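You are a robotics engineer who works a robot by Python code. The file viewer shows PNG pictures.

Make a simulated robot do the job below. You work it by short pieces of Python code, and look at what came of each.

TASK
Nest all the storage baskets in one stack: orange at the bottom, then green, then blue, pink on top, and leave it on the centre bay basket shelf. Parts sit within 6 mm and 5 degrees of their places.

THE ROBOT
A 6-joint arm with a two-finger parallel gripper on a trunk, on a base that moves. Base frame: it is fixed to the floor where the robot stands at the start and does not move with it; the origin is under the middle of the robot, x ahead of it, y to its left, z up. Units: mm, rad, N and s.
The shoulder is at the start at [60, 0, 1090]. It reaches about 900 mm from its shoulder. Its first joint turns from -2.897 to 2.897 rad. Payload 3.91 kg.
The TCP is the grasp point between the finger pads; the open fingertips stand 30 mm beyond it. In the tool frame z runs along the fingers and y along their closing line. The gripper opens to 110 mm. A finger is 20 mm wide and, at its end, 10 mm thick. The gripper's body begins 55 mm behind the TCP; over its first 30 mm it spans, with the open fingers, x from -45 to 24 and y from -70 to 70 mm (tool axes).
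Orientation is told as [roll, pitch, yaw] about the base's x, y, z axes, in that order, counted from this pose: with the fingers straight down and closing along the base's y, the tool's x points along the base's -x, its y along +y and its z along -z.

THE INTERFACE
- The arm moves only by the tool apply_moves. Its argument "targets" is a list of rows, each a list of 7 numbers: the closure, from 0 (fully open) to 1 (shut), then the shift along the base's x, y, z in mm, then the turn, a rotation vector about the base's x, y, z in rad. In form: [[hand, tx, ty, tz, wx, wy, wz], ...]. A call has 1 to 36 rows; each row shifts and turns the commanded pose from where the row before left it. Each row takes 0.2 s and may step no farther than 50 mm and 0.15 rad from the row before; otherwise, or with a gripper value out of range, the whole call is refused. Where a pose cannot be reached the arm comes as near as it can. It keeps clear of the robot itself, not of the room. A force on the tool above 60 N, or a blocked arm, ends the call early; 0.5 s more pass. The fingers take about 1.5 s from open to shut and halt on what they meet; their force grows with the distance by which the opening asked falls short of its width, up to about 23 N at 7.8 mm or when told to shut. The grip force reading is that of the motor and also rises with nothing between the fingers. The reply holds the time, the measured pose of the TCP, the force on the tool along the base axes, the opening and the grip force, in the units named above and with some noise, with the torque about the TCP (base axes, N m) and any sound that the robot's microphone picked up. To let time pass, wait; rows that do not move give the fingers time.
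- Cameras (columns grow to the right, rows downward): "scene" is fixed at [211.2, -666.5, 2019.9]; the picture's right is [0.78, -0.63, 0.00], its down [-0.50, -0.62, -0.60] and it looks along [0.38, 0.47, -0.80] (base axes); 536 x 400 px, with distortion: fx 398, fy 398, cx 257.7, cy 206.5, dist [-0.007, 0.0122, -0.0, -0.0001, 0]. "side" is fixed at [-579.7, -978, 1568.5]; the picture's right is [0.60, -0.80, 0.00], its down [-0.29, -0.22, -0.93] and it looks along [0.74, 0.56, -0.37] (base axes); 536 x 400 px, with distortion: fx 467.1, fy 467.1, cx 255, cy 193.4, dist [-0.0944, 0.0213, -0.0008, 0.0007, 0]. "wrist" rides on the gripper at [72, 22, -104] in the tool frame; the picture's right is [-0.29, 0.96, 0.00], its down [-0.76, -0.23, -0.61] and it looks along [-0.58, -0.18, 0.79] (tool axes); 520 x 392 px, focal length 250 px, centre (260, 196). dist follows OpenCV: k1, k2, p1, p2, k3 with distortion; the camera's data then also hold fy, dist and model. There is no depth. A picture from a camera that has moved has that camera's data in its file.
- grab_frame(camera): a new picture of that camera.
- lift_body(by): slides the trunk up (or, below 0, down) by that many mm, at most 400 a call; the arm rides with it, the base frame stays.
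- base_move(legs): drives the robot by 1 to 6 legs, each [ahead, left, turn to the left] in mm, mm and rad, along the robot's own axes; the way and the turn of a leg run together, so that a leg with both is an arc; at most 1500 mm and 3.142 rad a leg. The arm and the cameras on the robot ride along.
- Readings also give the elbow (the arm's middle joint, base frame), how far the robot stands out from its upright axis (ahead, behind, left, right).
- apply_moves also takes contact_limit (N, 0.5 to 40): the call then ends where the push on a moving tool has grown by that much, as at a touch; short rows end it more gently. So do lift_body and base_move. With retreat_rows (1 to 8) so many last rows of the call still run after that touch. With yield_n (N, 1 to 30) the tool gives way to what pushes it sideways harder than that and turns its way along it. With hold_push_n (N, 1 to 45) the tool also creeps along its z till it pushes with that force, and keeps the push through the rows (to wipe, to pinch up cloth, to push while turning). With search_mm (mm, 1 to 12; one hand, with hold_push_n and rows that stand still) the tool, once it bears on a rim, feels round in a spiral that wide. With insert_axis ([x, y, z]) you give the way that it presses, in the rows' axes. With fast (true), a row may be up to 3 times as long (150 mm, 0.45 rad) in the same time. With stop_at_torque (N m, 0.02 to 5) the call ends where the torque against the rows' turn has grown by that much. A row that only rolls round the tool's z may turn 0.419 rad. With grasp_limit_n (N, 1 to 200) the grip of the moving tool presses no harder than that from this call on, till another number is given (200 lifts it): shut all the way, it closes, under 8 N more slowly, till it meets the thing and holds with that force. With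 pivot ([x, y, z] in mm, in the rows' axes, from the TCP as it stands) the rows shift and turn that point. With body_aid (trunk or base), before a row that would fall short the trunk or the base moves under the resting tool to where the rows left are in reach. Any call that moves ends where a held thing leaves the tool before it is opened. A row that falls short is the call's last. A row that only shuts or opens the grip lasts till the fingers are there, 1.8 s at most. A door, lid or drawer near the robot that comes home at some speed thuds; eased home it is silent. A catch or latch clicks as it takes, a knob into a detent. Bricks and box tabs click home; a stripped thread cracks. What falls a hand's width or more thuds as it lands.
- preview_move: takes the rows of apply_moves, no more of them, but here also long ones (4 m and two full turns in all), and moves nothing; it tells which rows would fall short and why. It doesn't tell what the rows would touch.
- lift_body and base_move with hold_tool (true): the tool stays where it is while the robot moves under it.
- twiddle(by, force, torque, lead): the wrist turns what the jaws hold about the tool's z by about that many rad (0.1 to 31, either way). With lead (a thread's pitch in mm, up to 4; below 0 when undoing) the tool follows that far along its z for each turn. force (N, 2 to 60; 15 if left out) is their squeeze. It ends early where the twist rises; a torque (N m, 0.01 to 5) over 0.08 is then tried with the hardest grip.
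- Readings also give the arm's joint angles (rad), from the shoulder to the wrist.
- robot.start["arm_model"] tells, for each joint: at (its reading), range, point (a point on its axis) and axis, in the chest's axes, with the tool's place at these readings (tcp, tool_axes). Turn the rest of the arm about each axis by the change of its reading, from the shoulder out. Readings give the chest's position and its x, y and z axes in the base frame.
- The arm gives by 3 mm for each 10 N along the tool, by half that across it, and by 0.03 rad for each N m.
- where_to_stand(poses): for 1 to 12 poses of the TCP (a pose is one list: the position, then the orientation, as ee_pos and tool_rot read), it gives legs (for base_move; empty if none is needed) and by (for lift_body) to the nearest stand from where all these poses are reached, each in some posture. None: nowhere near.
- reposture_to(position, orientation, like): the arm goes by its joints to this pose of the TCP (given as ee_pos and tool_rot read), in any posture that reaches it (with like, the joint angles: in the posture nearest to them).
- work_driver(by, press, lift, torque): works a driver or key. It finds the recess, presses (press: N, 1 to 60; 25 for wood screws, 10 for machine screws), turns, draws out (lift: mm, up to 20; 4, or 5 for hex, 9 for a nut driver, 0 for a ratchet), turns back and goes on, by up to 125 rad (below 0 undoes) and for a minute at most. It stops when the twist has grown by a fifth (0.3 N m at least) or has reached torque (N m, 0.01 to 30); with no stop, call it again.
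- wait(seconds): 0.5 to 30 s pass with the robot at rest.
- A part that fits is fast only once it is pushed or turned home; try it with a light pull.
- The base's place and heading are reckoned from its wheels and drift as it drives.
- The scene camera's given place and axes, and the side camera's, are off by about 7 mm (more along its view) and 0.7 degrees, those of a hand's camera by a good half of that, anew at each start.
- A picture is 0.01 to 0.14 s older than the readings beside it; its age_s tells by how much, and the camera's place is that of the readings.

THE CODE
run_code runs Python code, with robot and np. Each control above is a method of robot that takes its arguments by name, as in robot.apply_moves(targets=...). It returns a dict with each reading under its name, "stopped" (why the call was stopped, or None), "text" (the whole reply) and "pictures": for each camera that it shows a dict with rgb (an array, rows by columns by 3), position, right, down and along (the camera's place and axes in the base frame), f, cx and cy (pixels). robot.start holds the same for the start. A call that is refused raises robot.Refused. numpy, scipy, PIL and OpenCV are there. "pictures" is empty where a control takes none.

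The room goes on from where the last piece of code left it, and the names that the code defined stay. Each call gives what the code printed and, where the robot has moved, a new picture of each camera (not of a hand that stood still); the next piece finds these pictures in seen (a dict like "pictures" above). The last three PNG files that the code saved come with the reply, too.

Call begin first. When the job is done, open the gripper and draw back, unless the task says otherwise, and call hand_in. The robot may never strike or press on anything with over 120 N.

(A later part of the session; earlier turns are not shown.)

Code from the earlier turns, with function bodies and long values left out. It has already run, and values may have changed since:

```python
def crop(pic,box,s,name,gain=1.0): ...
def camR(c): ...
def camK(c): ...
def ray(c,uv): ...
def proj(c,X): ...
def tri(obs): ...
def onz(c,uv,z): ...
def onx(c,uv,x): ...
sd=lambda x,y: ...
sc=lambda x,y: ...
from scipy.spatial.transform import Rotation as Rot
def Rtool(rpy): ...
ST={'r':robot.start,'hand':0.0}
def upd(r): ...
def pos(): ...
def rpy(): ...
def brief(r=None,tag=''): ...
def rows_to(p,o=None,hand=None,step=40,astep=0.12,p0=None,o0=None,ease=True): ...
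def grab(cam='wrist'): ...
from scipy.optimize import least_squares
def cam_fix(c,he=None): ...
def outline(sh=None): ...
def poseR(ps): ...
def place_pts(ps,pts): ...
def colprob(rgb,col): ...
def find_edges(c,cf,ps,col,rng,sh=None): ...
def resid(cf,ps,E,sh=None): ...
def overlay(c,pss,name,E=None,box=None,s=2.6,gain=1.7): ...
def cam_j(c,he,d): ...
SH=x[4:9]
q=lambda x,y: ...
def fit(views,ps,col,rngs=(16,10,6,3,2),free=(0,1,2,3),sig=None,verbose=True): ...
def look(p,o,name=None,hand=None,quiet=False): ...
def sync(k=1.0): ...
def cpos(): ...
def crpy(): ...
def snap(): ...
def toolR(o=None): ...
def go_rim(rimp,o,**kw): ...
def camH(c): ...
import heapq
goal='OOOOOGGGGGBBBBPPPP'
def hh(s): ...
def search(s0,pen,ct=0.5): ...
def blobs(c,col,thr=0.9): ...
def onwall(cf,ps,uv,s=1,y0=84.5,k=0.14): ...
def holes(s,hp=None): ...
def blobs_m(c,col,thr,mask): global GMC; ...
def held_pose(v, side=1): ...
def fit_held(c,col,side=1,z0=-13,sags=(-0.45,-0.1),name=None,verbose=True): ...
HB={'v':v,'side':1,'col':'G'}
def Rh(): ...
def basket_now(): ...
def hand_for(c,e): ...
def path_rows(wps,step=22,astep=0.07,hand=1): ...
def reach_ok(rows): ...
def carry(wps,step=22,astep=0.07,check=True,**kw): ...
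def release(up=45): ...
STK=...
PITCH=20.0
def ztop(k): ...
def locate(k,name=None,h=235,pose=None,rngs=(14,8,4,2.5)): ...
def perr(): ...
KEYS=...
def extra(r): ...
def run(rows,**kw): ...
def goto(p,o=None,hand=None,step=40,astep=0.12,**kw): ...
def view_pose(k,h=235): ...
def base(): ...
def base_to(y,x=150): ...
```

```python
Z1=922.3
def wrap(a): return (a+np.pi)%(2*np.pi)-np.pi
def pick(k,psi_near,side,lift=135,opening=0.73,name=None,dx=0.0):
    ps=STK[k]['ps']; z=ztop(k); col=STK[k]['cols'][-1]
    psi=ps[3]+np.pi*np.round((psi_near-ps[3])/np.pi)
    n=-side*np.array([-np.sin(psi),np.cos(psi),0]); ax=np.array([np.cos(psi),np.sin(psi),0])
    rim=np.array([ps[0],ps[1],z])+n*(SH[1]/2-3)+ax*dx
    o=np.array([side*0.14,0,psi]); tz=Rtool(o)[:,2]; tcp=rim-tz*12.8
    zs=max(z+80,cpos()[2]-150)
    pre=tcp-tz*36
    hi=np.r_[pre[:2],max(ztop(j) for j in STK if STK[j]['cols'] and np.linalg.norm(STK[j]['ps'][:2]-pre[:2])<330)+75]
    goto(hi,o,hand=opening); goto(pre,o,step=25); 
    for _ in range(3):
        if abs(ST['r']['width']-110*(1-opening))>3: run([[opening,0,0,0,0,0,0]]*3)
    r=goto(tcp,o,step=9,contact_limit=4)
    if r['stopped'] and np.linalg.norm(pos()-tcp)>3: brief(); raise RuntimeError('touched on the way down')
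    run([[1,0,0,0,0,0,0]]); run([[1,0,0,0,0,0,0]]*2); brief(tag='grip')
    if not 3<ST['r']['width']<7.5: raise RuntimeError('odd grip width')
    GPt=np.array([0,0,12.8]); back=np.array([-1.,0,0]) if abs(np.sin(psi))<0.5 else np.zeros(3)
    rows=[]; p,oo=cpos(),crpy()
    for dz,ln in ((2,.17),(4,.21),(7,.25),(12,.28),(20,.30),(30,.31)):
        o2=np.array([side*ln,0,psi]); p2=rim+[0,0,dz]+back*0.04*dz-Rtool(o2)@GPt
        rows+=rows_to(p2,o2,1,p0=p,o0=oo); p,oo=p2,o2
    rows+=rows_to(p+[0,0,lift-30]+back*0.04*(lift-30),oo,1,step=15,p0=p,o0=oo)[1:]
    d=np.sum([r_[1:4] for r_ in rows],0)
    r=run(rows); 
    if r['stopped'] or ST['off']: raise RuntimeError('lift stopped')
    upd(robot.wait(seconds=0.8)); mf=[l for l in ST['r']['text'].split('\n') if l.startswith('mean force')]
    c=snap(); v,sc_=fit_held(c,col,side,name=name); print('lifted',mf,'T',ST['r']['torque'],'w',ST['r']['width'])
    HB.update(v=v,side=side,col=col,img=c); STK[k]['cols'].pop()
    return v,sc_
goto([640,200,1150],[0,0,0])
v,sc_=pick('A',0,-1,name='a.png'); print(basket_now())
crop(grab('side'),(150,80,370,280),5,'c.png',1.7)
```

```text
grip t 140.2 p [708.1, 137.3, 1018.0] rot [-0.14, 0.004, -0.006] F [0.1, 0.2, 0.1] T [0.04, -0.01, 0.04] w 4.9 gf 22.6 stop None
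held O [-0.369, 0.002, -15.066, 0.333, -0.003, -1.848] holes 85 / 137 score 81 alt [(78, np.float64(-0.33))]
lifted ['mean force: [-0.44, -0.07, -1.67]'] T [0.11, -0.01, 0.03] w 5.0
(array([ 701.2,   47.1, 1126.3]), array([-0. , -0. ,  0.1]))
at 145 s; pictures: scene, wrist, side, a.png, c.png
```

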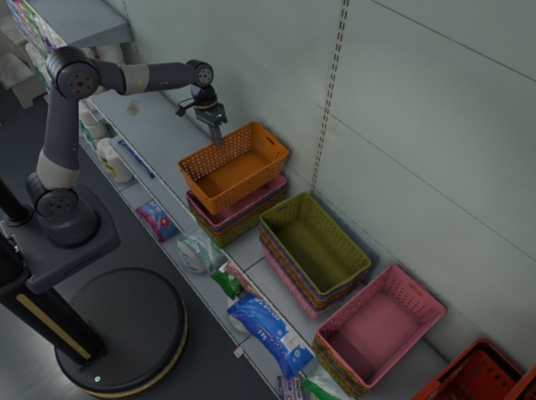

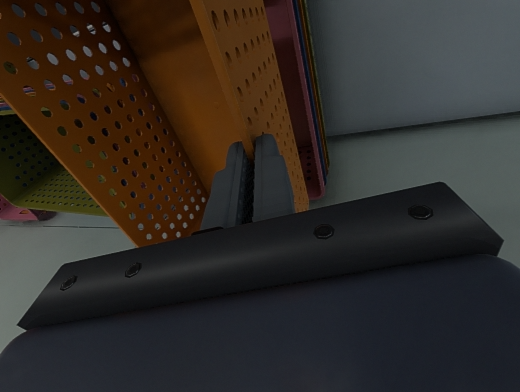

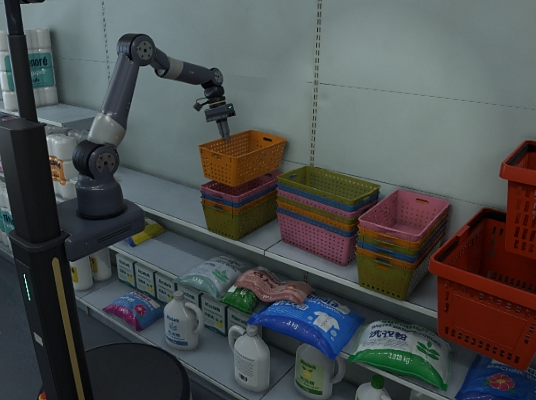

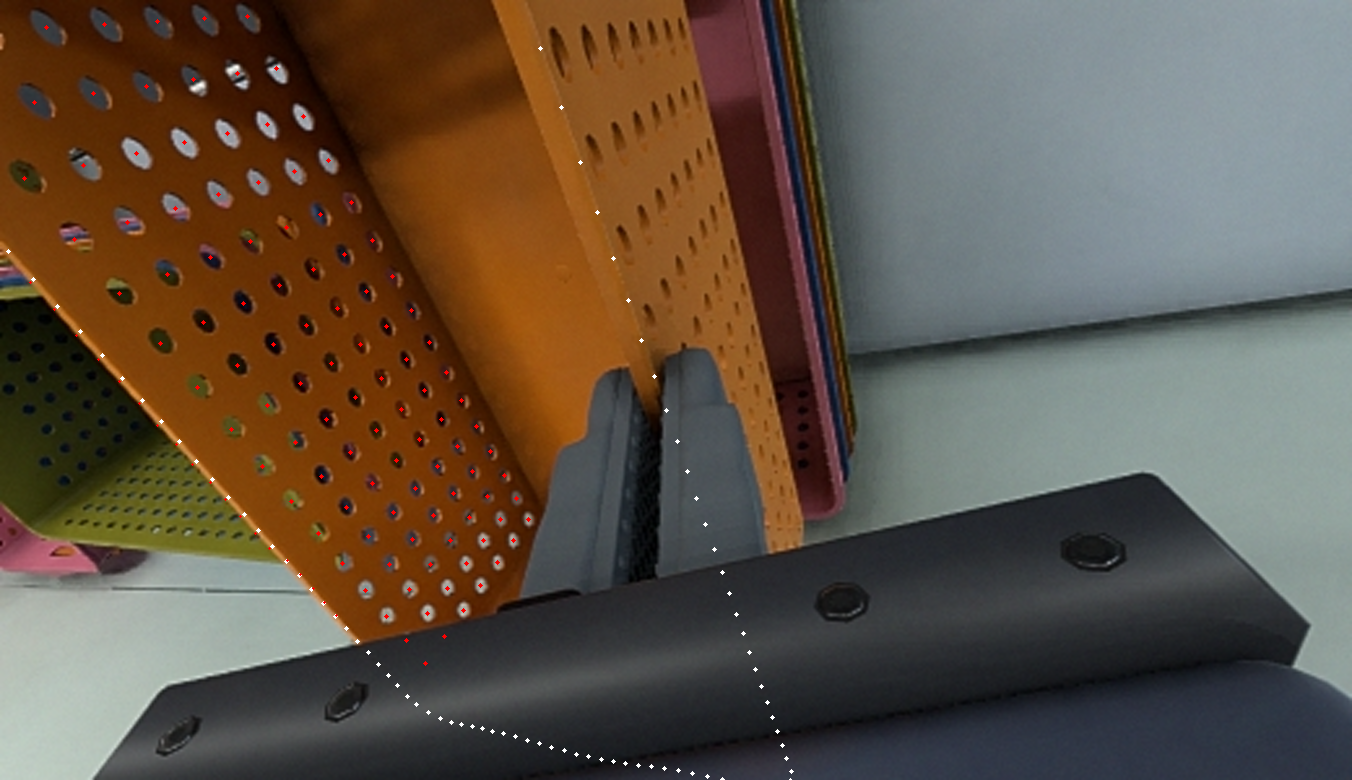

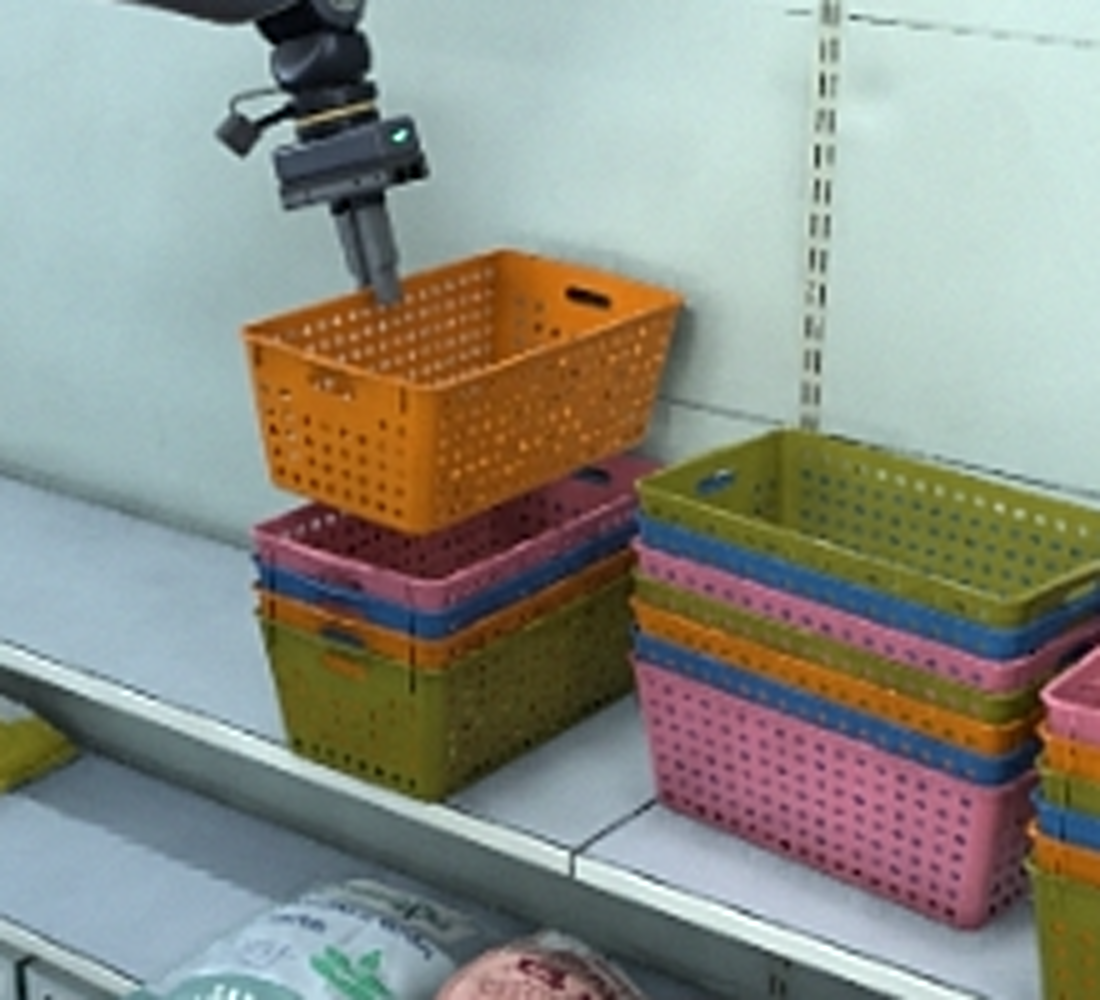

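```python
def carry(wps,step=22,astep=0.07,check=True,**kw):
    rows=path_rows(wps,step,astep)
    if check and not reach_ok(rows): raise RuntimeError('reach')
    r=run(rows,**kw)
    if ST['off']: raise RuntimeError('carry fell short')
    return r
def meanpos(n=3):
    ps_=[];os_=[]
    for i in range(n): upd(robot.wait(seconds=0.5)); ps_.append(pos()); os_.append(rpy())
    return np.mean(ps_,0),Rot.from_euler('xyz',os_).mean()
def resync(n=2):
    ST['cp'],ST['cR']=meanpos(n)
def refit(name=None,tol=0.06):
    s=HB['v'][0]; c=snap(); v,sc_=fit_held(c,HB['col'],HB['side'],z0=HB['v'][2]*0.5-6.5,sags=(s-0.15,s+0.25),name=name)
    return v,sc_
def insert(k,yaw,name=None):
    ps=STK[k]['ps']; n=len(STK[k]['cols']); zs=Z1+PITCH*n; tgt=lambda z:[ps[0],ps[1],z,yaw]
    resync(); v,sc_=refit()
    if sc_>30 and abs(v[0]-HB['v'][0])<0.06: HB['v']=0.5*(HB['v']+v)
    else: raise RuntimeError('held pose changed')
    z=basket_now()[0][2]
    carry([tgt(z-2)],check=False)
    if n==0: r=carry([tgt(zs+25)],step=15,check=False)
    else:
        r=carry([tgt(zs+45)],step=10,check=False,contact_limit=3)
        v,sc_=refit()
        if r['stopped'] or abs(v[0]-HB['v'][0])>0.06: brief(); raise RuntimeError('caught on the way in')
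    r=carry([tgt(zs+1.5)],step=5,check=False,contact_limit=2.5)
    c,e=basket_now(); print('seat: at',c.round(1).tolist(),'expected z',zs,'F',ST['r']['force'])
    if c[2]>zs+9: brief(); raise RuntimeError('stopped high')
    release(); STK[k]['cols'].append(HB['col'])
STK['F']=dict(ps=np.array([700,397,Z1,np.pi/2]),cols=[]); STK['T']=dict(ps=np.array([690,745,Z1,np.pi/2]),cols=[])
carry([[700,47,1135,0]],astep=0.04)
carry([[662,120,1135,0],[662,380,1135,np.pi/2],[700,397,1100,np.pi/2]])
insert('F',np.pi/2)
locate('F','a.png');
```

```text
held O [-0.376, 0.001, -14.745, 0.254, -0.005, -1.803] holes 94 / 169 score 98 alt [(80, np.float64(-0.34))]
seat: at [700.0, 397.1, 923.8] expected z 922.3 F [-0.4, 0.4, -0.5]
released t 161.4 p [606.4, 398.9, 937.9] rot [-0.375, 0.002, 1.58] F [-1.1, 0.5, 0.8] T [0.0, 0.04, -0.01] w 15.1 gf 0.1 stop None
locate F O [703.1, 400.3, 916.5] 1.5752 moved [3.1, 3.3, -5.8] 0.004 inl 83 / 102
at 169 s; pictures: scene, wrist, side, a.png
```

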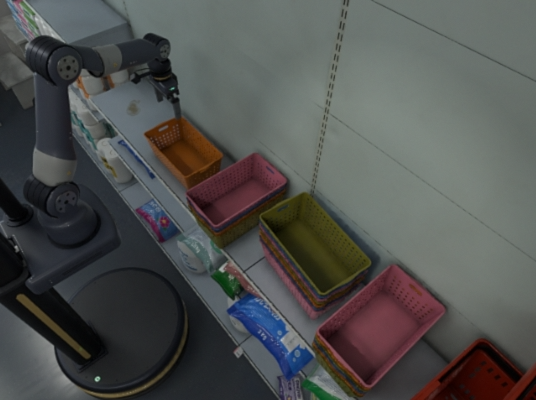

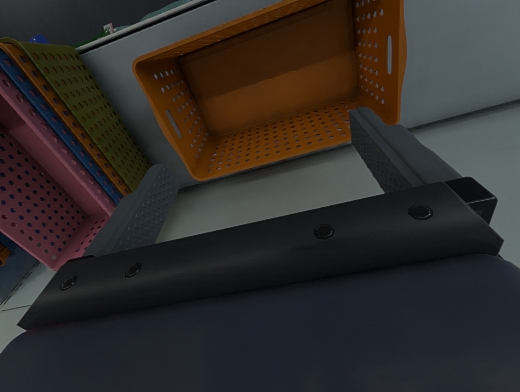

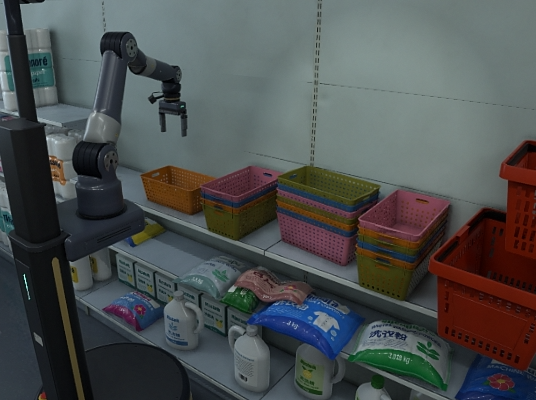

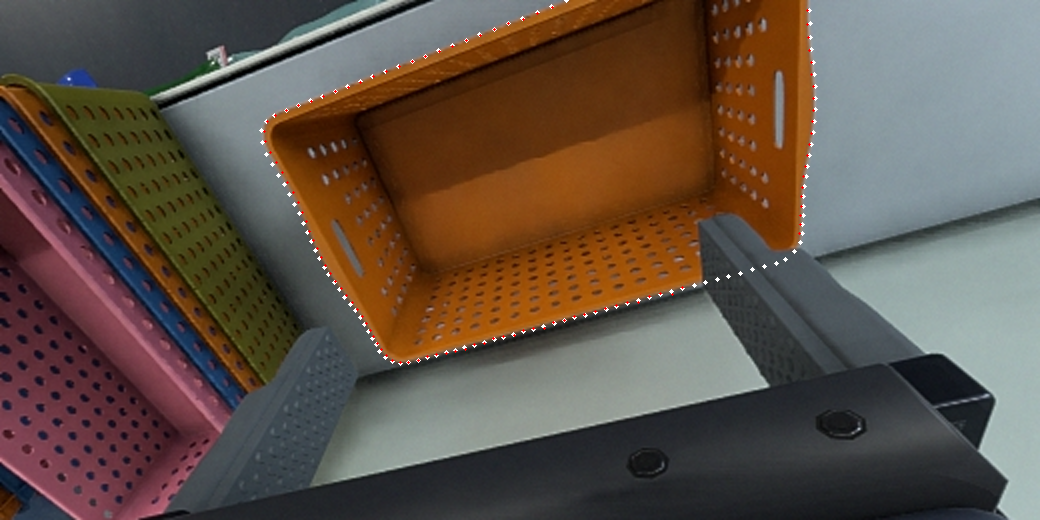

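```python
vs=[STK['F']['img'],look([700,330,1130],[0,0,np.pi/2],quiet=True),look([700,470,1130],[0,0,-np.pi/2],quiet=True),look([640,400,1200],[0,0,0],quiet=True)]
ps,E,_=fit(vs,STK['F']['ps'],'O',rngs=(5,3,2))
ps6,E,_=fit(vs,np.r_[ps,0,0],'O',rngs=(3,2),free=range(6))
cfs=[cam_fix(c) for c in vs]
so=least_squares(lambda x:np.concatenate([resid(cf,x[:4],e,np.r_[x[4:6],SH[2:]])-0.3 for cf,e in zip(cfs,E)]),np.r_[ps,SH[:2]],loss='soft_l1',x_scale=[1,1,1,.01,1,1]); print(np.round(so.x,3).tolist())
goto([ps[0],ps[1],1050],[0,0,-np.pi/2],hand=1); run([[1,0,0,0,0,0,0]]*4)
goto([ps[0],ps[1],860],step=25); resync(); brief()
r=run([[1,0,0,-1.5,0,0,0]]*26,contact_limit=2.5); resync(); print('floor touch',cpos())
goto([ps[0],ps[1],1060],hand=1)
```

```text
fit O [702.8, 399.9, 914.7] [1.5763] n 366 inl 306 med 0.33
fit O [702.7, 399.0, 914.2] [1.5787, -0.0179, -0.0162] n 368 inl 323 med 0.4
[702.847, 399.874, 915.314, 1.576, 311.07, 182.381]
 t 192.3 p [704.6, 399.8, 858.1] rot [-0.005, 0.0, -1.572] F [-0.5, 0.6, 0.3] T [0.01, -0.01, -0.01] w 0.0 gf 18.0 stop None
STOPPED stopped in row 21: the force on the tool changed by as much as was asked; the commanded po
floor touch [704.3 400.3 833.7]
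at 200 s; pictures: scene, wrist, side
```

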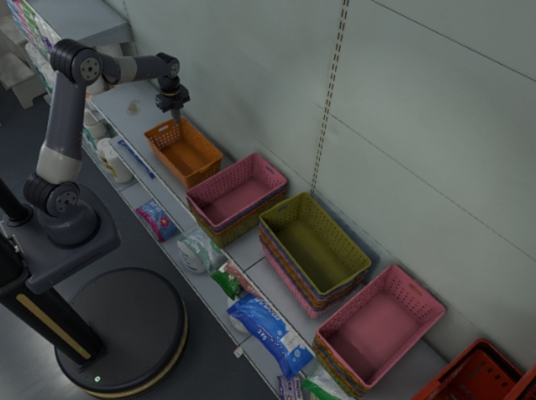

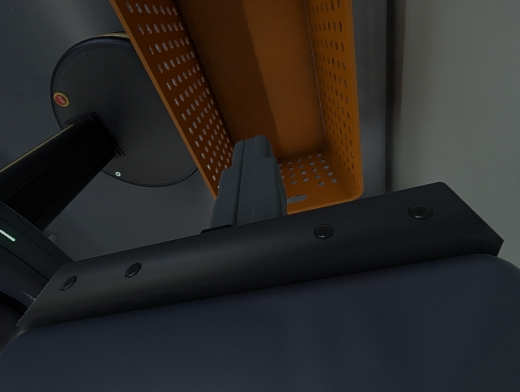

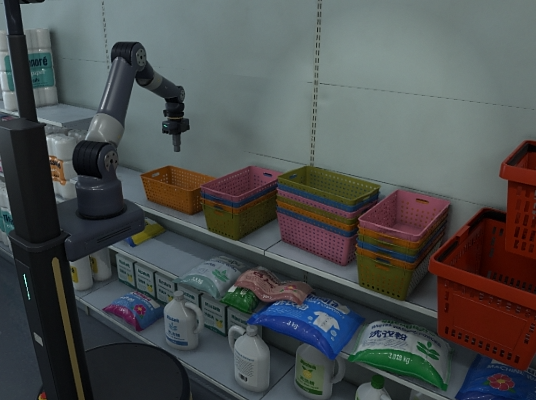

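```python
Z1=916.3; PITCH=21.3
def alongx(k): return abs(np.sin(STK[k]['ps'][3]))<0.7
def safe_z(y0,y1,m=300):
    zs=[ztop(j) for j in STK if STK[j]['cols'] and min(y0,y1)-m<STK[j]['ps'][1]<max(y0,y1)+m]
    return max(zs+[800])
def hop(p,o,hand=0.0):
    # empty hand: rise above everything between here and there, then go
    z=safe_z(cpos()[1],p[1],260)+85
    if cpos()[2]<z-3: goto(np.r_[cpos()[:2],z],None,hand)
    if p[2]<z-3: goto(np.r_[p[:2],z],o,hand)
    goto(p,o,hand)
def locate(k,name=None,h=235,pose=None,rngs=(14,8,4,2.5)):
    p,o=pose or view_pose(k,h); hop(p,o); upd(robot.wait(seconds=0.5))
    if ST['r']['width']<108: upd(robot.wait(seconds=1.0))
    c=snap(); ps=STK[k]['ps'].copy(); ps[2]=ztop(k); col=STK[k]['cols'][-1]
    ps2,E,inl=fit([c],ps,col,rngs=rngs,sig=[30,30,2.0,.2],verbose=False)
    print('locate',k,''.join(STK[k]['cols']),np.round(ps2[:3],1).tolist(),round(ps2[3],4),'moved',(ps2-ps)[:3].round(1).tolist(),round(ps2[3]-ps[3],3),'inl',inl,'/',len(E[0]))
    if name: overlay(c,[ps2],name,E[0],box=(0,0,520,260),s=2)
    STK[k]['img']=c
    if inl<55 or abs(ps2[2]-ps[2])>6: raise RuntimeError('poor fit')
    STK[k]['ps']=ps2; return ps2
def pick(k,psi_near,side,lift=137,opening=0.73,name=None,dx=0.0):
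    ps=STK[k]['ps']; z=ztop(k); col=STK[k]['cols'][-1]
    psi=ps[3]+np.pi*np.round((psi_near-ps[3])/np.pi)
    n=-side*np.array([-np.sin(psi),np.cos(psi),0]); ax=np.array([np.cos(psi),np.sin(psi),0])
    rim=np.array([ps[0],ps[1],z])+n*(SH[1]/2-3)+ax*dx
    o=np.array([side*0.14,0,psi]); tz=Rtool(o)[:,2]; GPt=np.array([0,0,12.3]); tcp=rim-tz*GPt[2]
    pre=tcp-tz*34
    hi=np.r_[pre[:2],max(safe_z(pre[1],pre[1],260)+70,pre[2]+20)]
    goto(hi,o,hand=opening); goto(pre,o,step=25); resync(2)
    for _ in range(3):
        if abs(ST['r']['width']-110*(1-opening))>3: run([[opening,0,0,0,0,0,0]]*3)
    r=goto(tcp,o,step=9,contact_limit=4)
    if r['stopped'] and np.linalg.norm(pos()-tcp)>3: brief(); raise RuntimeError('touched on the way down')
    run([[1,0,0,0,0,0,0]]); run([[1,0,0,0,0,0,0]]*2); print('grip err',(pos()-tcp).round(1).tolist(),'F',ST['r']['force'],'w',ST['r']['width'])
    if not 3<ST['r']['width']<7.5: raise RuntimeError('odd grip width')
    back=np.array([-1.,0,0]) if abs(np.sin(psi))<0.5 else np.zeros(3)
    rows=[]; p,oo=cpos(),crpy()
    for dz,ln in ((2,.17),(4,.21),(7,.25),(12,.28),(20,.31),(30,.33)):
        o2=np.array([side*ln,0,psi]); p2=rim+[0,0,dz]+back*0.04*dz-Rtool(o2)@GPt
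        rows+=rows_to(p2,o2,1,p0=p,o0=oo); p,oo=p2,o2
    rows+=rows_to(p+[0,0,lift-30]+back*0.04*(lift-30),oo,1,step=14,p0=p,o0=oo)
    r=run(rows)
    if r['stopped'] or ST['off']: raise RuntimeError('lift stopped')
    upd(robot.wait(seconds=0.8)); mf=eval([l for l in ST['r']['text'].split('\n') if l.startswith('mean force')][0].split(':')[1])
    c=snap(); v,sc_=fit_held(c,col,side,name=name); print('lifted',mf,'T',ST['r']['torque'],'w',ST['r']['width'])
    HB.update(v=v,side=side,col=col,img=c); STK[k]['cols'].pop()
    if sc_<35 or mf[2]<-2.3 or not -0.43<v[0]<-0.22 or abs(v[1])>0.06: raise RuntimeError('check the held basket')
    return v,sc_
def transit(dst):
    c,e=basket_now(); pd=STK[dst]['ps']; near=np.pi/2*(1 if HB['side']<0 else -1)
    yaw=pd[3]+np.pi*np.round((near-pd[3])/np.pi)
    rot=abs(yaw-e[0])>0.5
    z=max(safe_z(c[1],pd[1],345)+115+25,c[2]); zd=(ztop(dst) if STK[dst]['cols'] else 800)+115+22
    carry([[c[0],c[1],z,e[0]]],astep=0.04,step=18)
    if rot:
        sg=np.sign(pd[1]-c[1]); wps=[[662,c[1]+sg*50,z,e[0]],[662,pd[1]-sg*30,z,yaw],[pd[0],pd[1],z,yaw]]
    else: wps=[[min(c[0],700),c[1]+0.2*(pd[1]-c[1]),z,e[0]],[min(pd[0],700),c[1]+0.8*(pd[1]-c[1]),z,yaw],[pd[0],pd[1],z,yaw]]
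    carry(wps,step=25)
    if z>zd+3: carry([[pd[0],pd[1],zd,yaw]],step=20)
    return yaw
def move(src,dst,names=(None,None),pose=None,loc=True):
    print('== move',STK[src]['cols'][-1],src,'>',dst)
    if loc: locate(src,names[0],pose=pose)
    pick(src,*((0,-1) if alongx(src) else (-np.pi/2,1)))
    yaw=transit(dst); insert(dst,yaw); locate(dst,names[1])
locate('F')
move('A','T',('a.png','b.png'))
```

```text
locate F O [703.6, 399.5, 914.4] 1.5754 moved [0.6, -0.9, -1.9] 0.0 inl 96 / 102
== move P A > T
locate A GOBP [706.6, 49.5, 980.2] -0.0039 moved [-1.7, 2.5, 0.0] 0.002 inl 91 / 112
grip err [0.9, 0.1, -2.4] F [-0.3, -0.2, 0.8] w 4.8
held P [-0.3, -0.0, -9.86, 0.583, 0.001, -2.261] holes 85 / 140 score 82 alt [(71, np.float64(-0.27))]
lifted [0.01, 0.31, -1.28] T [0.12, 0.0, -0.01] w 4.9
held P [-0.3, 0.001, -9.952, 0.991, -0.004, -1.511] holes 95 / 140 score 88 alt [(77, np.float64(-0.27))]
seat: at [689.9, 744.6, 917.7] expected z 916.3 F [0.2, 0.5, -1.2]
released t 238.6 p [600.1, 746.0, 928.5] rot [-0.299, -0.004, 1.567] F [-0.1, -0.7, 0.6] T [0.01, -0.01, 0.01] w 15.1 gf 0.0 stop None
locate T P [690.8, 745.2, 914.6] 1.5654 moved [0.8, 0.2, -1.7] -0.005 inl 101 / 101
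at 247 s; pictures: scene, wrist, side, a.png, b.png
```

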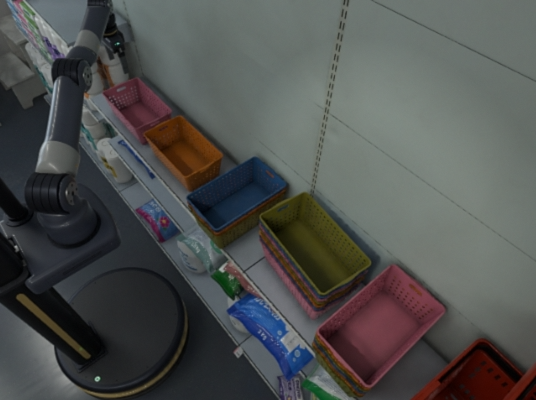

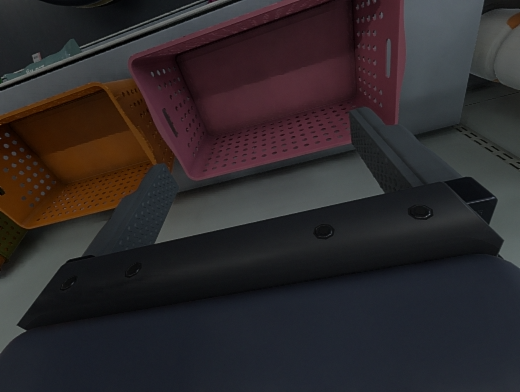

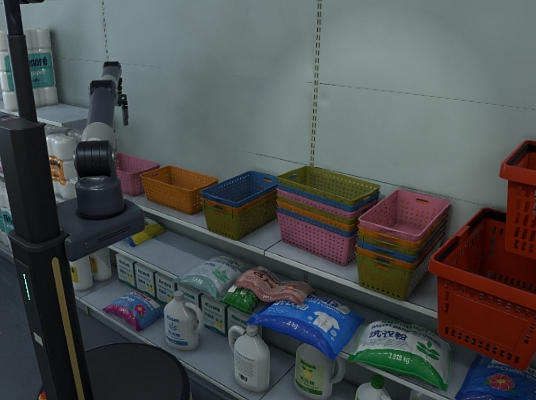

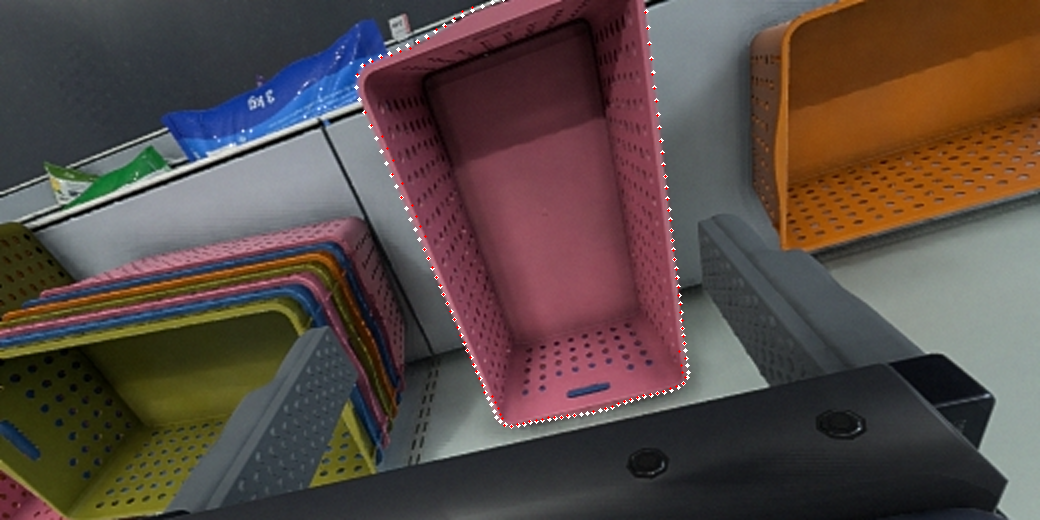

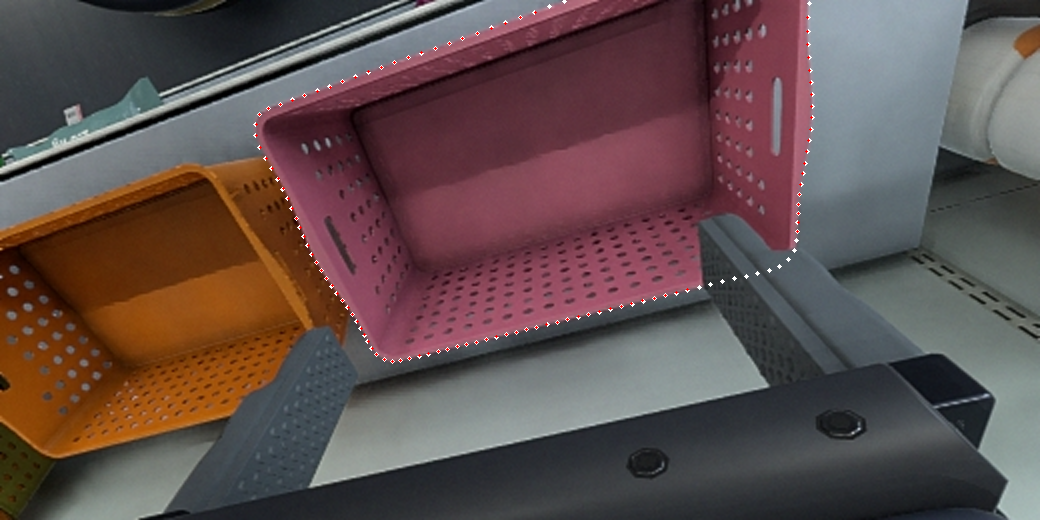

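```python
Z1=915.8; PITCH=21.35
move('A','T',(None,'b.png'))
```

```text
== move B A > T
locate A GOB [706.3, 49.6, 958.7] -0.0005 moved [-0.3, 0.1, 0.2] 0.003 inl 74 / 111
grip err [-1.1, -0.6, 0.6] F [-0.6, -0.3, 0.4] w 4.6
held B [-0.336, 0.001, -12.941, 0.408, 0.001, 0.871] holes 81 / 138 score 84 alt [(73, np.float64(-0.3))]
lifted [-0.15, -0.15, -1.16] T [0.12, 0.01, 0.03] w 5.3
held B [-0.338, 0.002, -12.581, 0.235, -0.004, 1.645] holes 91 / 130 score 90 alt [(78, np.float64(-0.3))]
held B [-0.346, 0.0, -11.483, -0.386, -0.003, 1.277] holes 94 / 126 score 92 alt [(77, np.float64(-0.31))]
seat: at [691.1, 745.0, 938.6] expected z 937.15 F [0.9, -0.1, -1.6]
released t 284.4 p [600.2, 744.0, 950.7] rot [-0.336, 0.004, 1.572] F [0.2, 0.6, 0.2] T [0.0, -0.02, 0.02] w 14.7 gf 0.1 stop None
locate T PB [691.3, 745.5, 935.8] 1.5667 moved [0.5, 0.4, -1.3] 0.001 inl 100 / 102
at 292 s; pictures: scene, wrist, side, b.png
```

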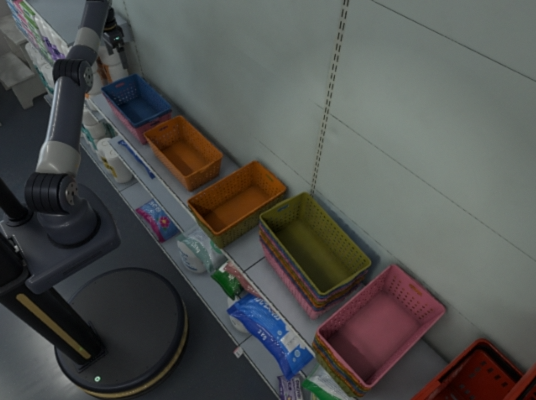

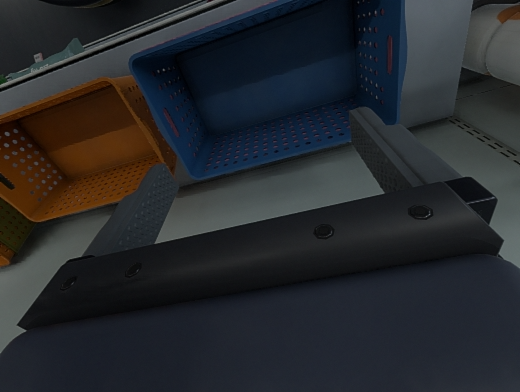

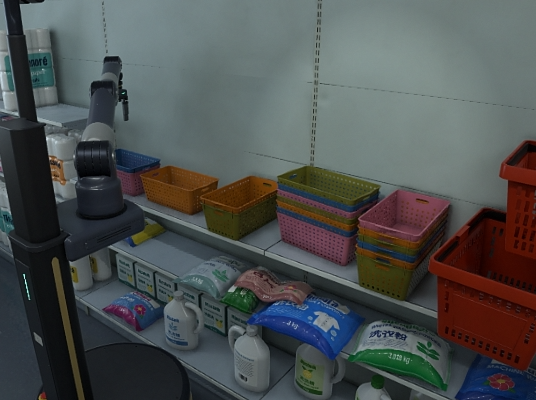

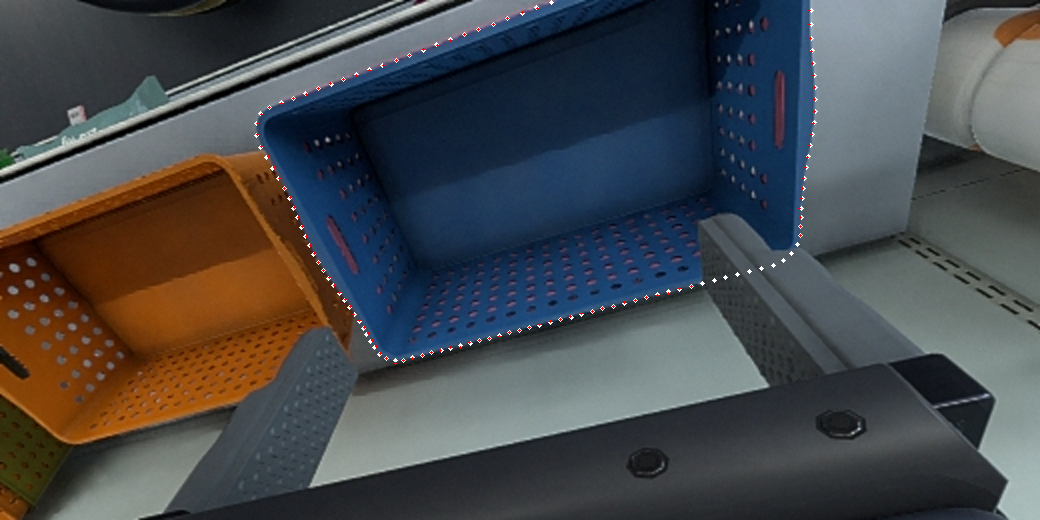

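```python
move('A','F')
```

```text
== move O A > F
locate A GO [706.5, 50.2, 934.9] 0.0042 moved [0.2, 0.6, -2.2] 0.005 inl 81 / 115
grip err [-0.4, 1.0, -0.6] F [1.1, -1.0, 2.4] w 4.5
held O [-0.306, -0.003, -10.376, 0.578, -0.002, -0.057] holes 78 / 163 score 72 alt [(70, np.float64(-0.27))]
lifted [0.0, 0.0, -1.63] T [0.14, 0.01, 0.02] w 5.1
held O [-0.308, -0.003, -10.55, 0.484, -0.003, -0.02] holes 95 / 151 score 95 alt [(77, np.float64(-0.28))]
held O [-0.313, -0.004, -9.949, -0.068, -0.002, -0.263] holes 97 / 121 score 96 alt [(76, np.float64(-0.28))]
seat: at [703.6, 399.5, 938.8] expected z 937.15 F [0.2, -0.2, -1.5]
released t 329.8 p [612.7, 399.7, 949.2] rot [-0.304, 0.003, 1.576] F [0.1, 0.2, -1.1] T [-0.02, 0.02, 0.01] w 15.1 gf 0.0 stop None
locate F OO [703.5, 400.4, 936.3] 1.5728 moved [-0.1, 1.0, -0.9] -0.003 inl 100 / 100
at 338 s; pictures: scene, wrist, side
```

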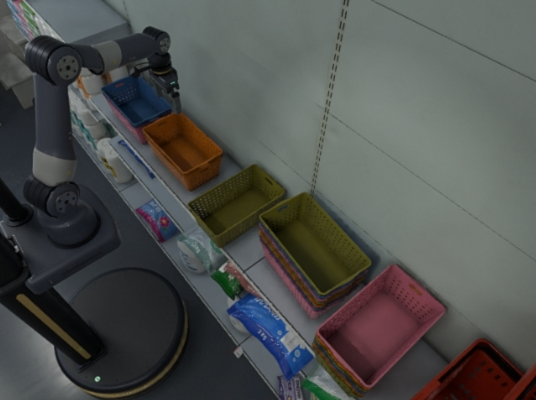

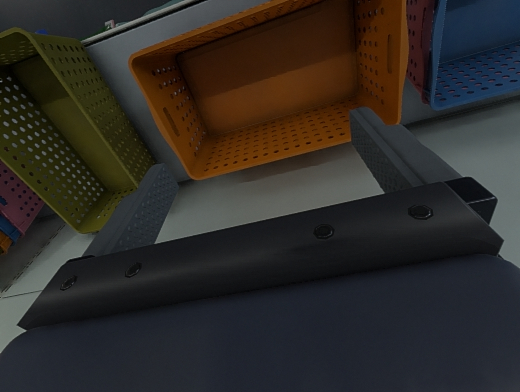

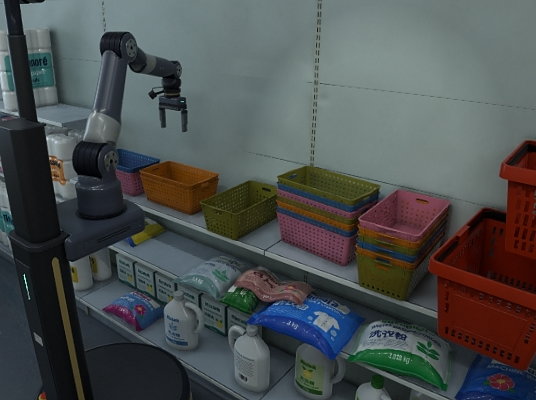

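```python
def search2(s0,pen,ct=0.3,slack=0):
    pq=[(hh(s0),0,0,s0,())]; seen_={s0:0}; n=0
    while pq:
        f,_,g,s,path=heapq.heappop(pq); n+=1
        if s[4]==goal: return g,len(path),' '.join(path),n
        if g>seen_[s]+1e-9: continue
        if n>200000: return None
        for i in range(4):
            if not s[i]: continue
            if i==2 and len(s[1])>len(s[2])+slack: continue
            ch=s[i][-1]
            for j in range(5):
                if j==i or (j==2 and s[2]) or (j==4 and goal[len(s[4])]!=ch): continue
                t=list(s); t[i]=s[i][:-1]; t[j]=s[j]+ch; t=tuple(t); g2=round(g+1+pen[j]+(ct if {i,j}=={2,3} else 0)+(0.1 if {i,j}=={1,3} else 0),3)
                if g2<seen_.get(t,1e9): seen_[t]=g2; heapq.heappush(pq,(round(g2+hh(t),3),hh(t),g2,t,path+(ch+':'+'ABCTF'[i]+'>'+'ABCTF'[j],)))
for sl in (0,-1): print(search2(('','PBOGPBG','GOBGOP','PBG','OO'),[0,0,0.5,0,0],slack=sl))
move('A','T')
```

```text
(25.2, 25, 'G:B>T P:C>A B:B>A O:C>F P:B>A G:B>T O:B>F B:B>A G:C>B B:C>A O:C>F G:B>F G:C>F G:T>F G:T>F G:T>F B:A>F B:A>F P:A>B B:A>F B:T>F P:A>F P:B>F P:B>F P:T>F', 476)
(27.3, 27, 'G:B>T B:B>T P:B>A P:C>A O:C>F B:T>A G:B>T O:B>F B:B>A P:B>A G:C>B B:C>A O:C>F G:B>F G:C>F G:T>F G:T>F G:T>F B:A>F P:A>B B:A>F B:A>F B:T>F P:A>F P:A>F P:B>F P:T>F', 9390)
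== move G A > T
locate A G [707.5, 51.6, 913.2] -0.0137 moved [1.1, 1.4, -2.6] -0.018 inl 72 / 105
grip err [-2.2, -2.3, -0.5] F [0.0, -0.4, -0.5] w 4.8
held G [-0.321, 0.001, -12.465, 0.765, -0.003, -0.523] holes 83 / 157 score 78 alt [(74, np.float64(-0.29))]
lifted [0.1, -0.13, -1.25] T [0.08, -0.03, -0.01] w 5.1
held G [-0.327, -0.001, -11.757, 0.193, -0.003, -1.03] holes 91 / 144 score 92 alt [(79, np.float64(-0.29))]
held G [-0.337, -0.002, -10.406, -0.673, -0.001, -1.344] holes 98 / 134 score 98 alt [(78, np.float64(-0.3))]
seat: at [690.7, 745.4, 959.9] expected z 958.5 F [0.4, -0.1, -1.2]
released t 375.8 p [597.1, 746.4, 970.9] rot [-0.33, 0.007, 1.572] F [-0.5, 1.0, -1.0] T [-0.03, 0.03, -0.02] w 15.2 gf 0.0 stop None
NOTE ['out of reach, approached as far as the arm can: row 15 (row 15: joint 3 at its end (1 is at the shoulder); short by 5.0 mm and 0.035 rad)']
WARN pose error [ -8.7   0.7 -13.9] 0.145 rows 17 dt 4.1 [-0.845, 1.211, 0.0, 0.058, -0.038, 1.868, 0.689]
NOTE ['out of reach, approached as far as the arm can: row 3 (row 3: joint 3 at its end (1 is at the shoulder); short by 7.0 mm and 0.052 rad)']
WARN pose error [-7.2 -1.1 -9.6] 0.098 rows 5 dt 0.9 [-0.838, 1.204, 0.0, 0.056, -0.024, 1.869, 0.733]
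NOTE ['out of reach, approached as far as the arm can: row 1 (row 1: joint 3 at its end (1 is at the shoulder); short by 11.0 mm and 0.087 rad)']
WARN pose error [-5.4 -1.6 -6.3] 0.079 rows 1 dt 0.3 [-0.833, 1.215, 0.0, 0.035, -0.016, 1.883, 0.749]
Traceback (most recent call last):
  File "code27", line 67, in move
    yaw=transit(dst); insert(dst,yaw); locate(dst,names[1])
                                       ~~~~~~^^^^^^^^^^^^^^
  File "code27", line 14, in locate
    p,o=pose or view_pose(k,h); hop(p,o); upd(robot.wait(seconds=0.5))
                                ~~~^^^^^
  File "code27", line 12, in hop
    goto(p,o,hand)
    ~~~~^^^^^^^^^^
  File "code22", line 26, in goto
    raise RuntimeError('cannot reach')
RuntimeError: cannot reach
at 386 s; pictures: scene, wrist, side
```

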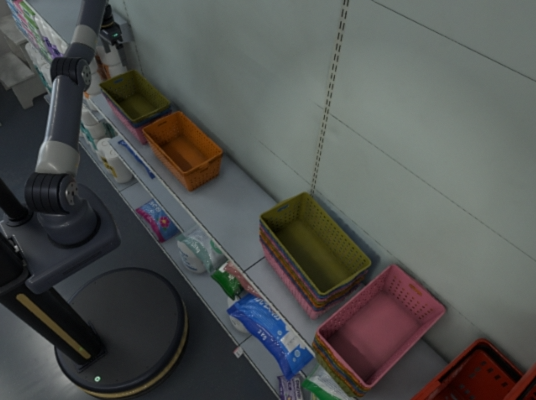

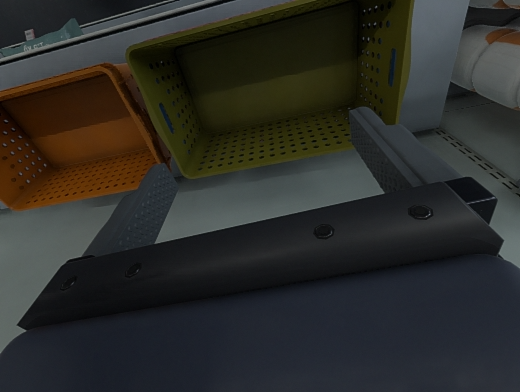

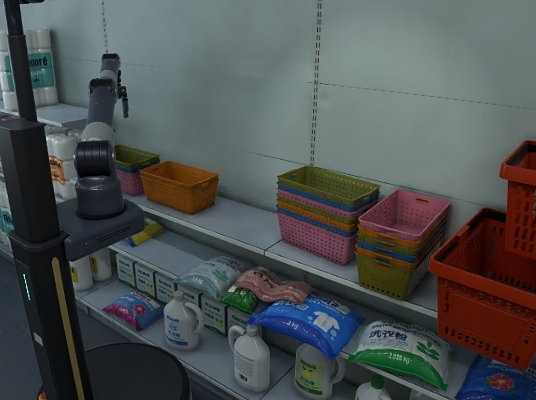

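```python
sync(1.0)
def shoulder(by=None):
    b=base(); return np.array([b[0]+61,b[1] if by is None else by,ST['r']['chest position'][2]])
def wdist(p,o,by=None): return np.linalg.norm(np.array(p)-205*Rtool(o)[:,2]-shoulder(by))
def view_pose(k,h=235):
    ps=STK[k]['ps']; z=ztop(k)+h; sg=np.sign(ps[1]-base()[1])
    if alongx(k): cands=[([ps[0]-90,ps[1]-5,z+30],[0,0,0]),([ps[0]-90,ps[1]-sg*30,z],[sg*0.12,0,0]),([ps[0]-95,ps[1]-sg*60,z-25],[sg*0.25,0,0])]
    else: cands=[([ps[0]-25,ps[1]-10,z-15],[0,0,0]),([ps[0]-30,ps[1]-sg*90,z+10],[-sg*0.08,0,sg*np.pi/2]),([ps[0]-60,ps[1]-sg*95,z-20],[-sg*0.25,0,sg*np.pi/2]),([ps[0]-50,ps[1]-10,z-50],[0,-0.2,0]),([ps[0]-60,ps[1]-sg*95,z-70],[-sg*0.3,-0.1,sg*np.pi/2])]
    for p,o in cands:
        if wdist(p,o)<640: return np.array(p),np.array(o,float)
    p,o=min(cands,key=lambda c:wdist(*c)); return np.array(p),np.array(o,float)
def wrist_pts(k,z):
    ps=STK[k]['ps']
    if alongx(k): return [np.array([ps[0],ps[1]+88+70,z+205]),np.array([ps[0],ps[1]+88+30,ztop(k)+215])]
    return [np.array([ps[0]-88-70,ps[1],z+205]),np.array([ps[0]-88-30,ps[1],ztop(k)+250])]
def stand_for(src,dst,lim=672):
    z=safe_z(STK[src]['ps'][1],STK[dst]['ps'][1],345)+140
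    pts=wrist_pts(src,max(z,ztop(src)+137))+wrist_pts(dst,z)
    f=lambda by:max(np.linalg.norm(p-shoulder(by)) for p in pts)
    now=f(base()[1]); ys=np.arange(-200,520,10.); by=ys[np.argmin([f(y) for y in ys])]
    print('reach now',round(now),'best',round(f(by)),'at',by)
    return None if now<lim or now-f(by)<8 else by
def restand(by,x=165):
    hop(np.array([base()[0]+420,np.clip(cpos()[1],base()[1]-200,base()[1]+200),max(1180,safe_z(-900,1000)+90)]),np.zeros(3)); base_to(by,x)
def move(src,dst,names=(None,None),pose=None,by=None,opening=0.76):
    print('== move',STK[src]['cols'][-1],src,'>',dst)
    by=stand_for(src,dst) if by is None else by
    if by is not None: restand(by); ST['epoch']=ST.get('epoch',0)+1
    if STK[dst]['cols'] and STK[dst].get('epoch',-1)!=ST.get('epoch',0): locate(dst)
    locate(src,names[0],pose=pose); STK[src]['epoch']=-1
    pick(src,*((0,-1) if alongx(src) else (-np.pi/2,1)),opening=opening)
    yaw=transit(dst); insert(dst,yaw); locate(dst,names[1]); STK[dst]['epoch']=ST.get('epoch',0)
STK['A']['ps']=np.array([690,55,Z1,np.pi/2])
goto([600,650,1170],[0,0,0])
move('B','T',('a.png',None),by=235)
```

```text
== move G B > T
base [167.6, 232.0, 0.004]
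locate T PBG [693.6, 745.8, 953.9] 1.5706 moved [2.3, 0.3, -4.6] 0.004 inl 61 / 92
locate B PBOGPBG [729.0, -289.7, 1043.7] -1.683 moved [-1.3, 1.7, -0.2] -0.002 inl 60 / 61
grip err [1.4, -0.1, 2.1] F [-0.6, 1.1, 0.6] w 4.6
held G [-0.336, -0.001, -11.135, 1.677, 0.004, -1.545] holes 67 / 91 score 74 alt [(47, np.float64(-0.29))]
lifted [-0.07, -0.24, -1.17] T [0.01, 0.11, -0.04] w 5.0
held G [-0.339, 0.0, -11.045, 1.7, 0.004, -1.667] holes 66 / 82 score 68 alt [(47, np.float64(-0.37))]
held G [-0.345, 0.004, -9.342, 1.601, 0.006, -1.188] holes 69 / 82 score 71 alt [(49, np.float64(-0.38))]
STOPPED stopped in row 12: the force on the tool changed by as much as was asked; the commanded po
seat: at [693.3, 746.2, 982.4] expected z 979.8499999999999 F [-0.4, 0.3, 0.3]
released t 437.0 p [598.7, 744.2, 990.7] rot [0.339, 0.005, -1.577] F [0.5, -0.1, -0.1] T [0.0, 0.02, 0.02] w 15.4 gf 0.0 stop None
NOTE ['out of reach, approached as far as the arm can: row 5 (row 5: joint 6 at its end (1 is at the shoulder); short by 5.0 mm and 0.105 rad)']
WARN pose error [ -39.2   84.7 -118.6] 2.839 rows 30 dt 1.2 [-1.028, 0.911, 0.0, 0.929, -0.305, 1.152, 3.007]
NOTE ['out of reach, approached as far as the arm can: row 2 (row 2: joint 6 at its end (1 is at the shoulder); short by 3.0 mm and 0.07 rad)']
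WARN pose error [ -36.6   84.3 -114.7] 2.819 rows 27 dt 0.6 [-1.021, 0.911, 0.0, 0.92, -0.297, 1.164, 3.012]
NOTE ['out of reach, approached as far as the arm can: row 2 (row 2: joint 6 at its end (1 is at the shoulder); short by 3.0 mm and 0.07 rad)']
WARN pose error [ -34.2   82.4 -113.9] 2.806 rows 27 dt 0.7 [-1.012, 0.911, 0.0, 0.911, -0.279, 1.173, 3.011]
Traceback (most recent call last):
  File "code31", line 33, in move
    yaw=transit(dst); insert(dst,yaw); locate(dst,names[1]); STK[dst]['epoch']=ST.get('epoch',0)
                                       ~~~~~~^^^^^^^^^^^^^^
  File "code27", line 14, in locate
    p,o=pose or view_pose(k,h); hop(p,o); upd(robot.wait(seconds=0.5))
                                ~~~^^^^^
  File "code27", line 12, in hop
    goto(p,o,hand)
    ~~~~^^^^^^^^^^
  File "code22", line 26, in goto
    raise RuntimeError('cannot reach')
RuntimeError: cannot reach
at 445 s; pictures: scene, wrist, side, a.png
```

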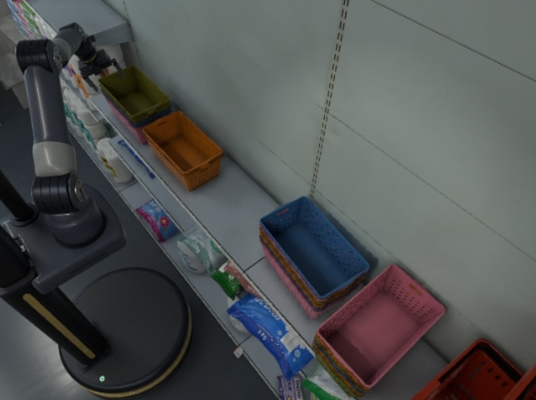

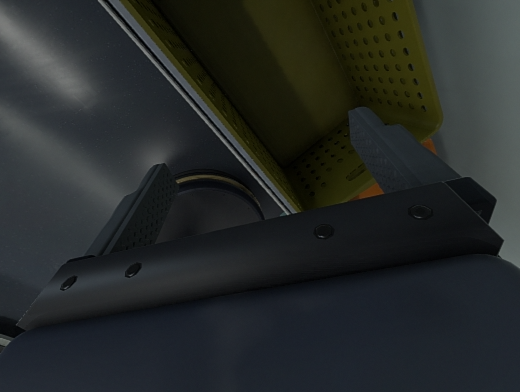

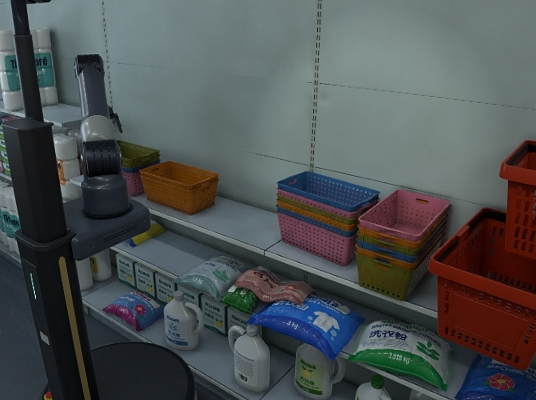

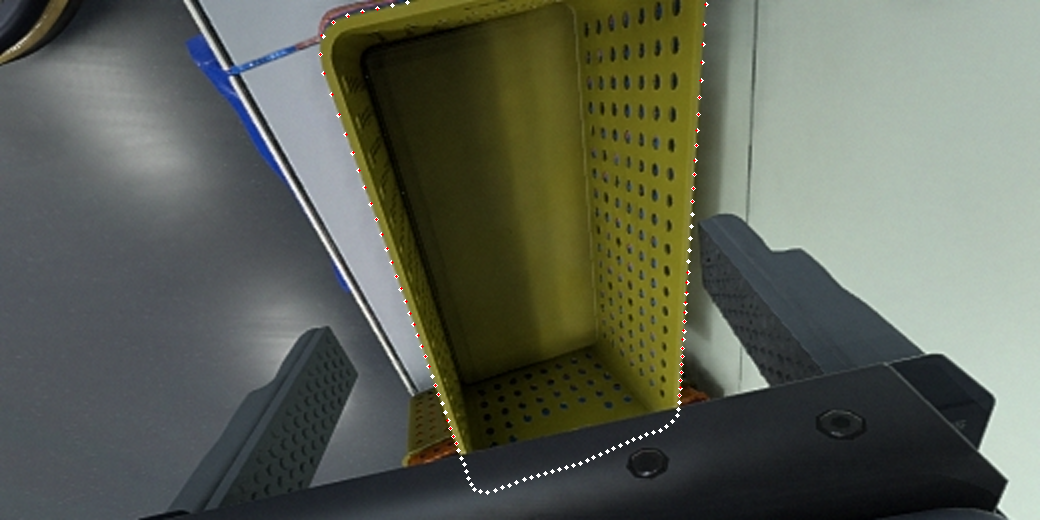

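```python
def rows_to(p,o=None,hand=None,step=40,astep=0.12,p0=None,o0=None,ease=True):
    p0=pos() if p0 is None else np.array(p0,float); o0=rpy() if o0 is None else np.array(o0,float)
    o=o0 if o is None else np.array(o,float); hand=ST['hand'] if hand is None else hand
    d=np.array(p,float)-p0; de=o-o0
    n=max(1,int(np.ceil(max(np.linalg.norm(d)/step,np.linalg.norm(de)/astep))))
    wt=np.ones(n)
    if ease and n>=2: wt=np.r_[0.33,0.67,np.ones(n-1),0.67,0.33]
    wt=wt/wt.sum(); u=np.r_[0,np.cumsum(wt)]; Rs=[Rot.from_euler('xyz',o0+de*t) for t in u]
    return [[hand,*(d*k),*(Rs[i+1]*Rs[i].inv()).as_rotvec()] for i,k in enumerate(wt)]
sync(1.0); brief()
goto([580,660,1150],[0,0,-1.2])
locate('T','a.png')
by=stand_for('C','A'); restand(-60); ST['epoch']+=1
locate('B'); locate('F'); locate('C','b.png')
print(view_pose('C'))
```

```text
t 444.6 p [599.4, 733.3, 1080.8] rot [0.289, 0.095, -1.893] F [0.2, -0.2, 1.0] T [0.0, 0.0, 0.02] w 109.5 gf 0.2 stop None
locate T PBGG [688.7, 745.3, 982.9] 1.5676 moved [-4.9, -0.6, 3.1] -0.003 inl 89 / 91
reach now 843 best 569 at -200.0
base [163.0, -60.2, -0.003]
locate B PBOGPB [729.3, -296.7, 1022.3] -1.683 moved [0.2, -7.0, -0.3] 0.0 inl 96 / 97
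locate F OO [704.4, 394.2, 935.9] 1.5667 moved [0.9, -6.2, -1.2] -0.006 inl 74 / 93
locate C GOBGOP [705.6, -578.4, 1024.3] -0.0017 moved [0.2, -4.1, 1.7] 0.001 inl 87 / 92
(array([ 610.6, -518.4, 1232.5]), array([-0.2,  0. ,  0. ]))
at 475 s; pictures: scene, wrist, side, a.png, b.png
```

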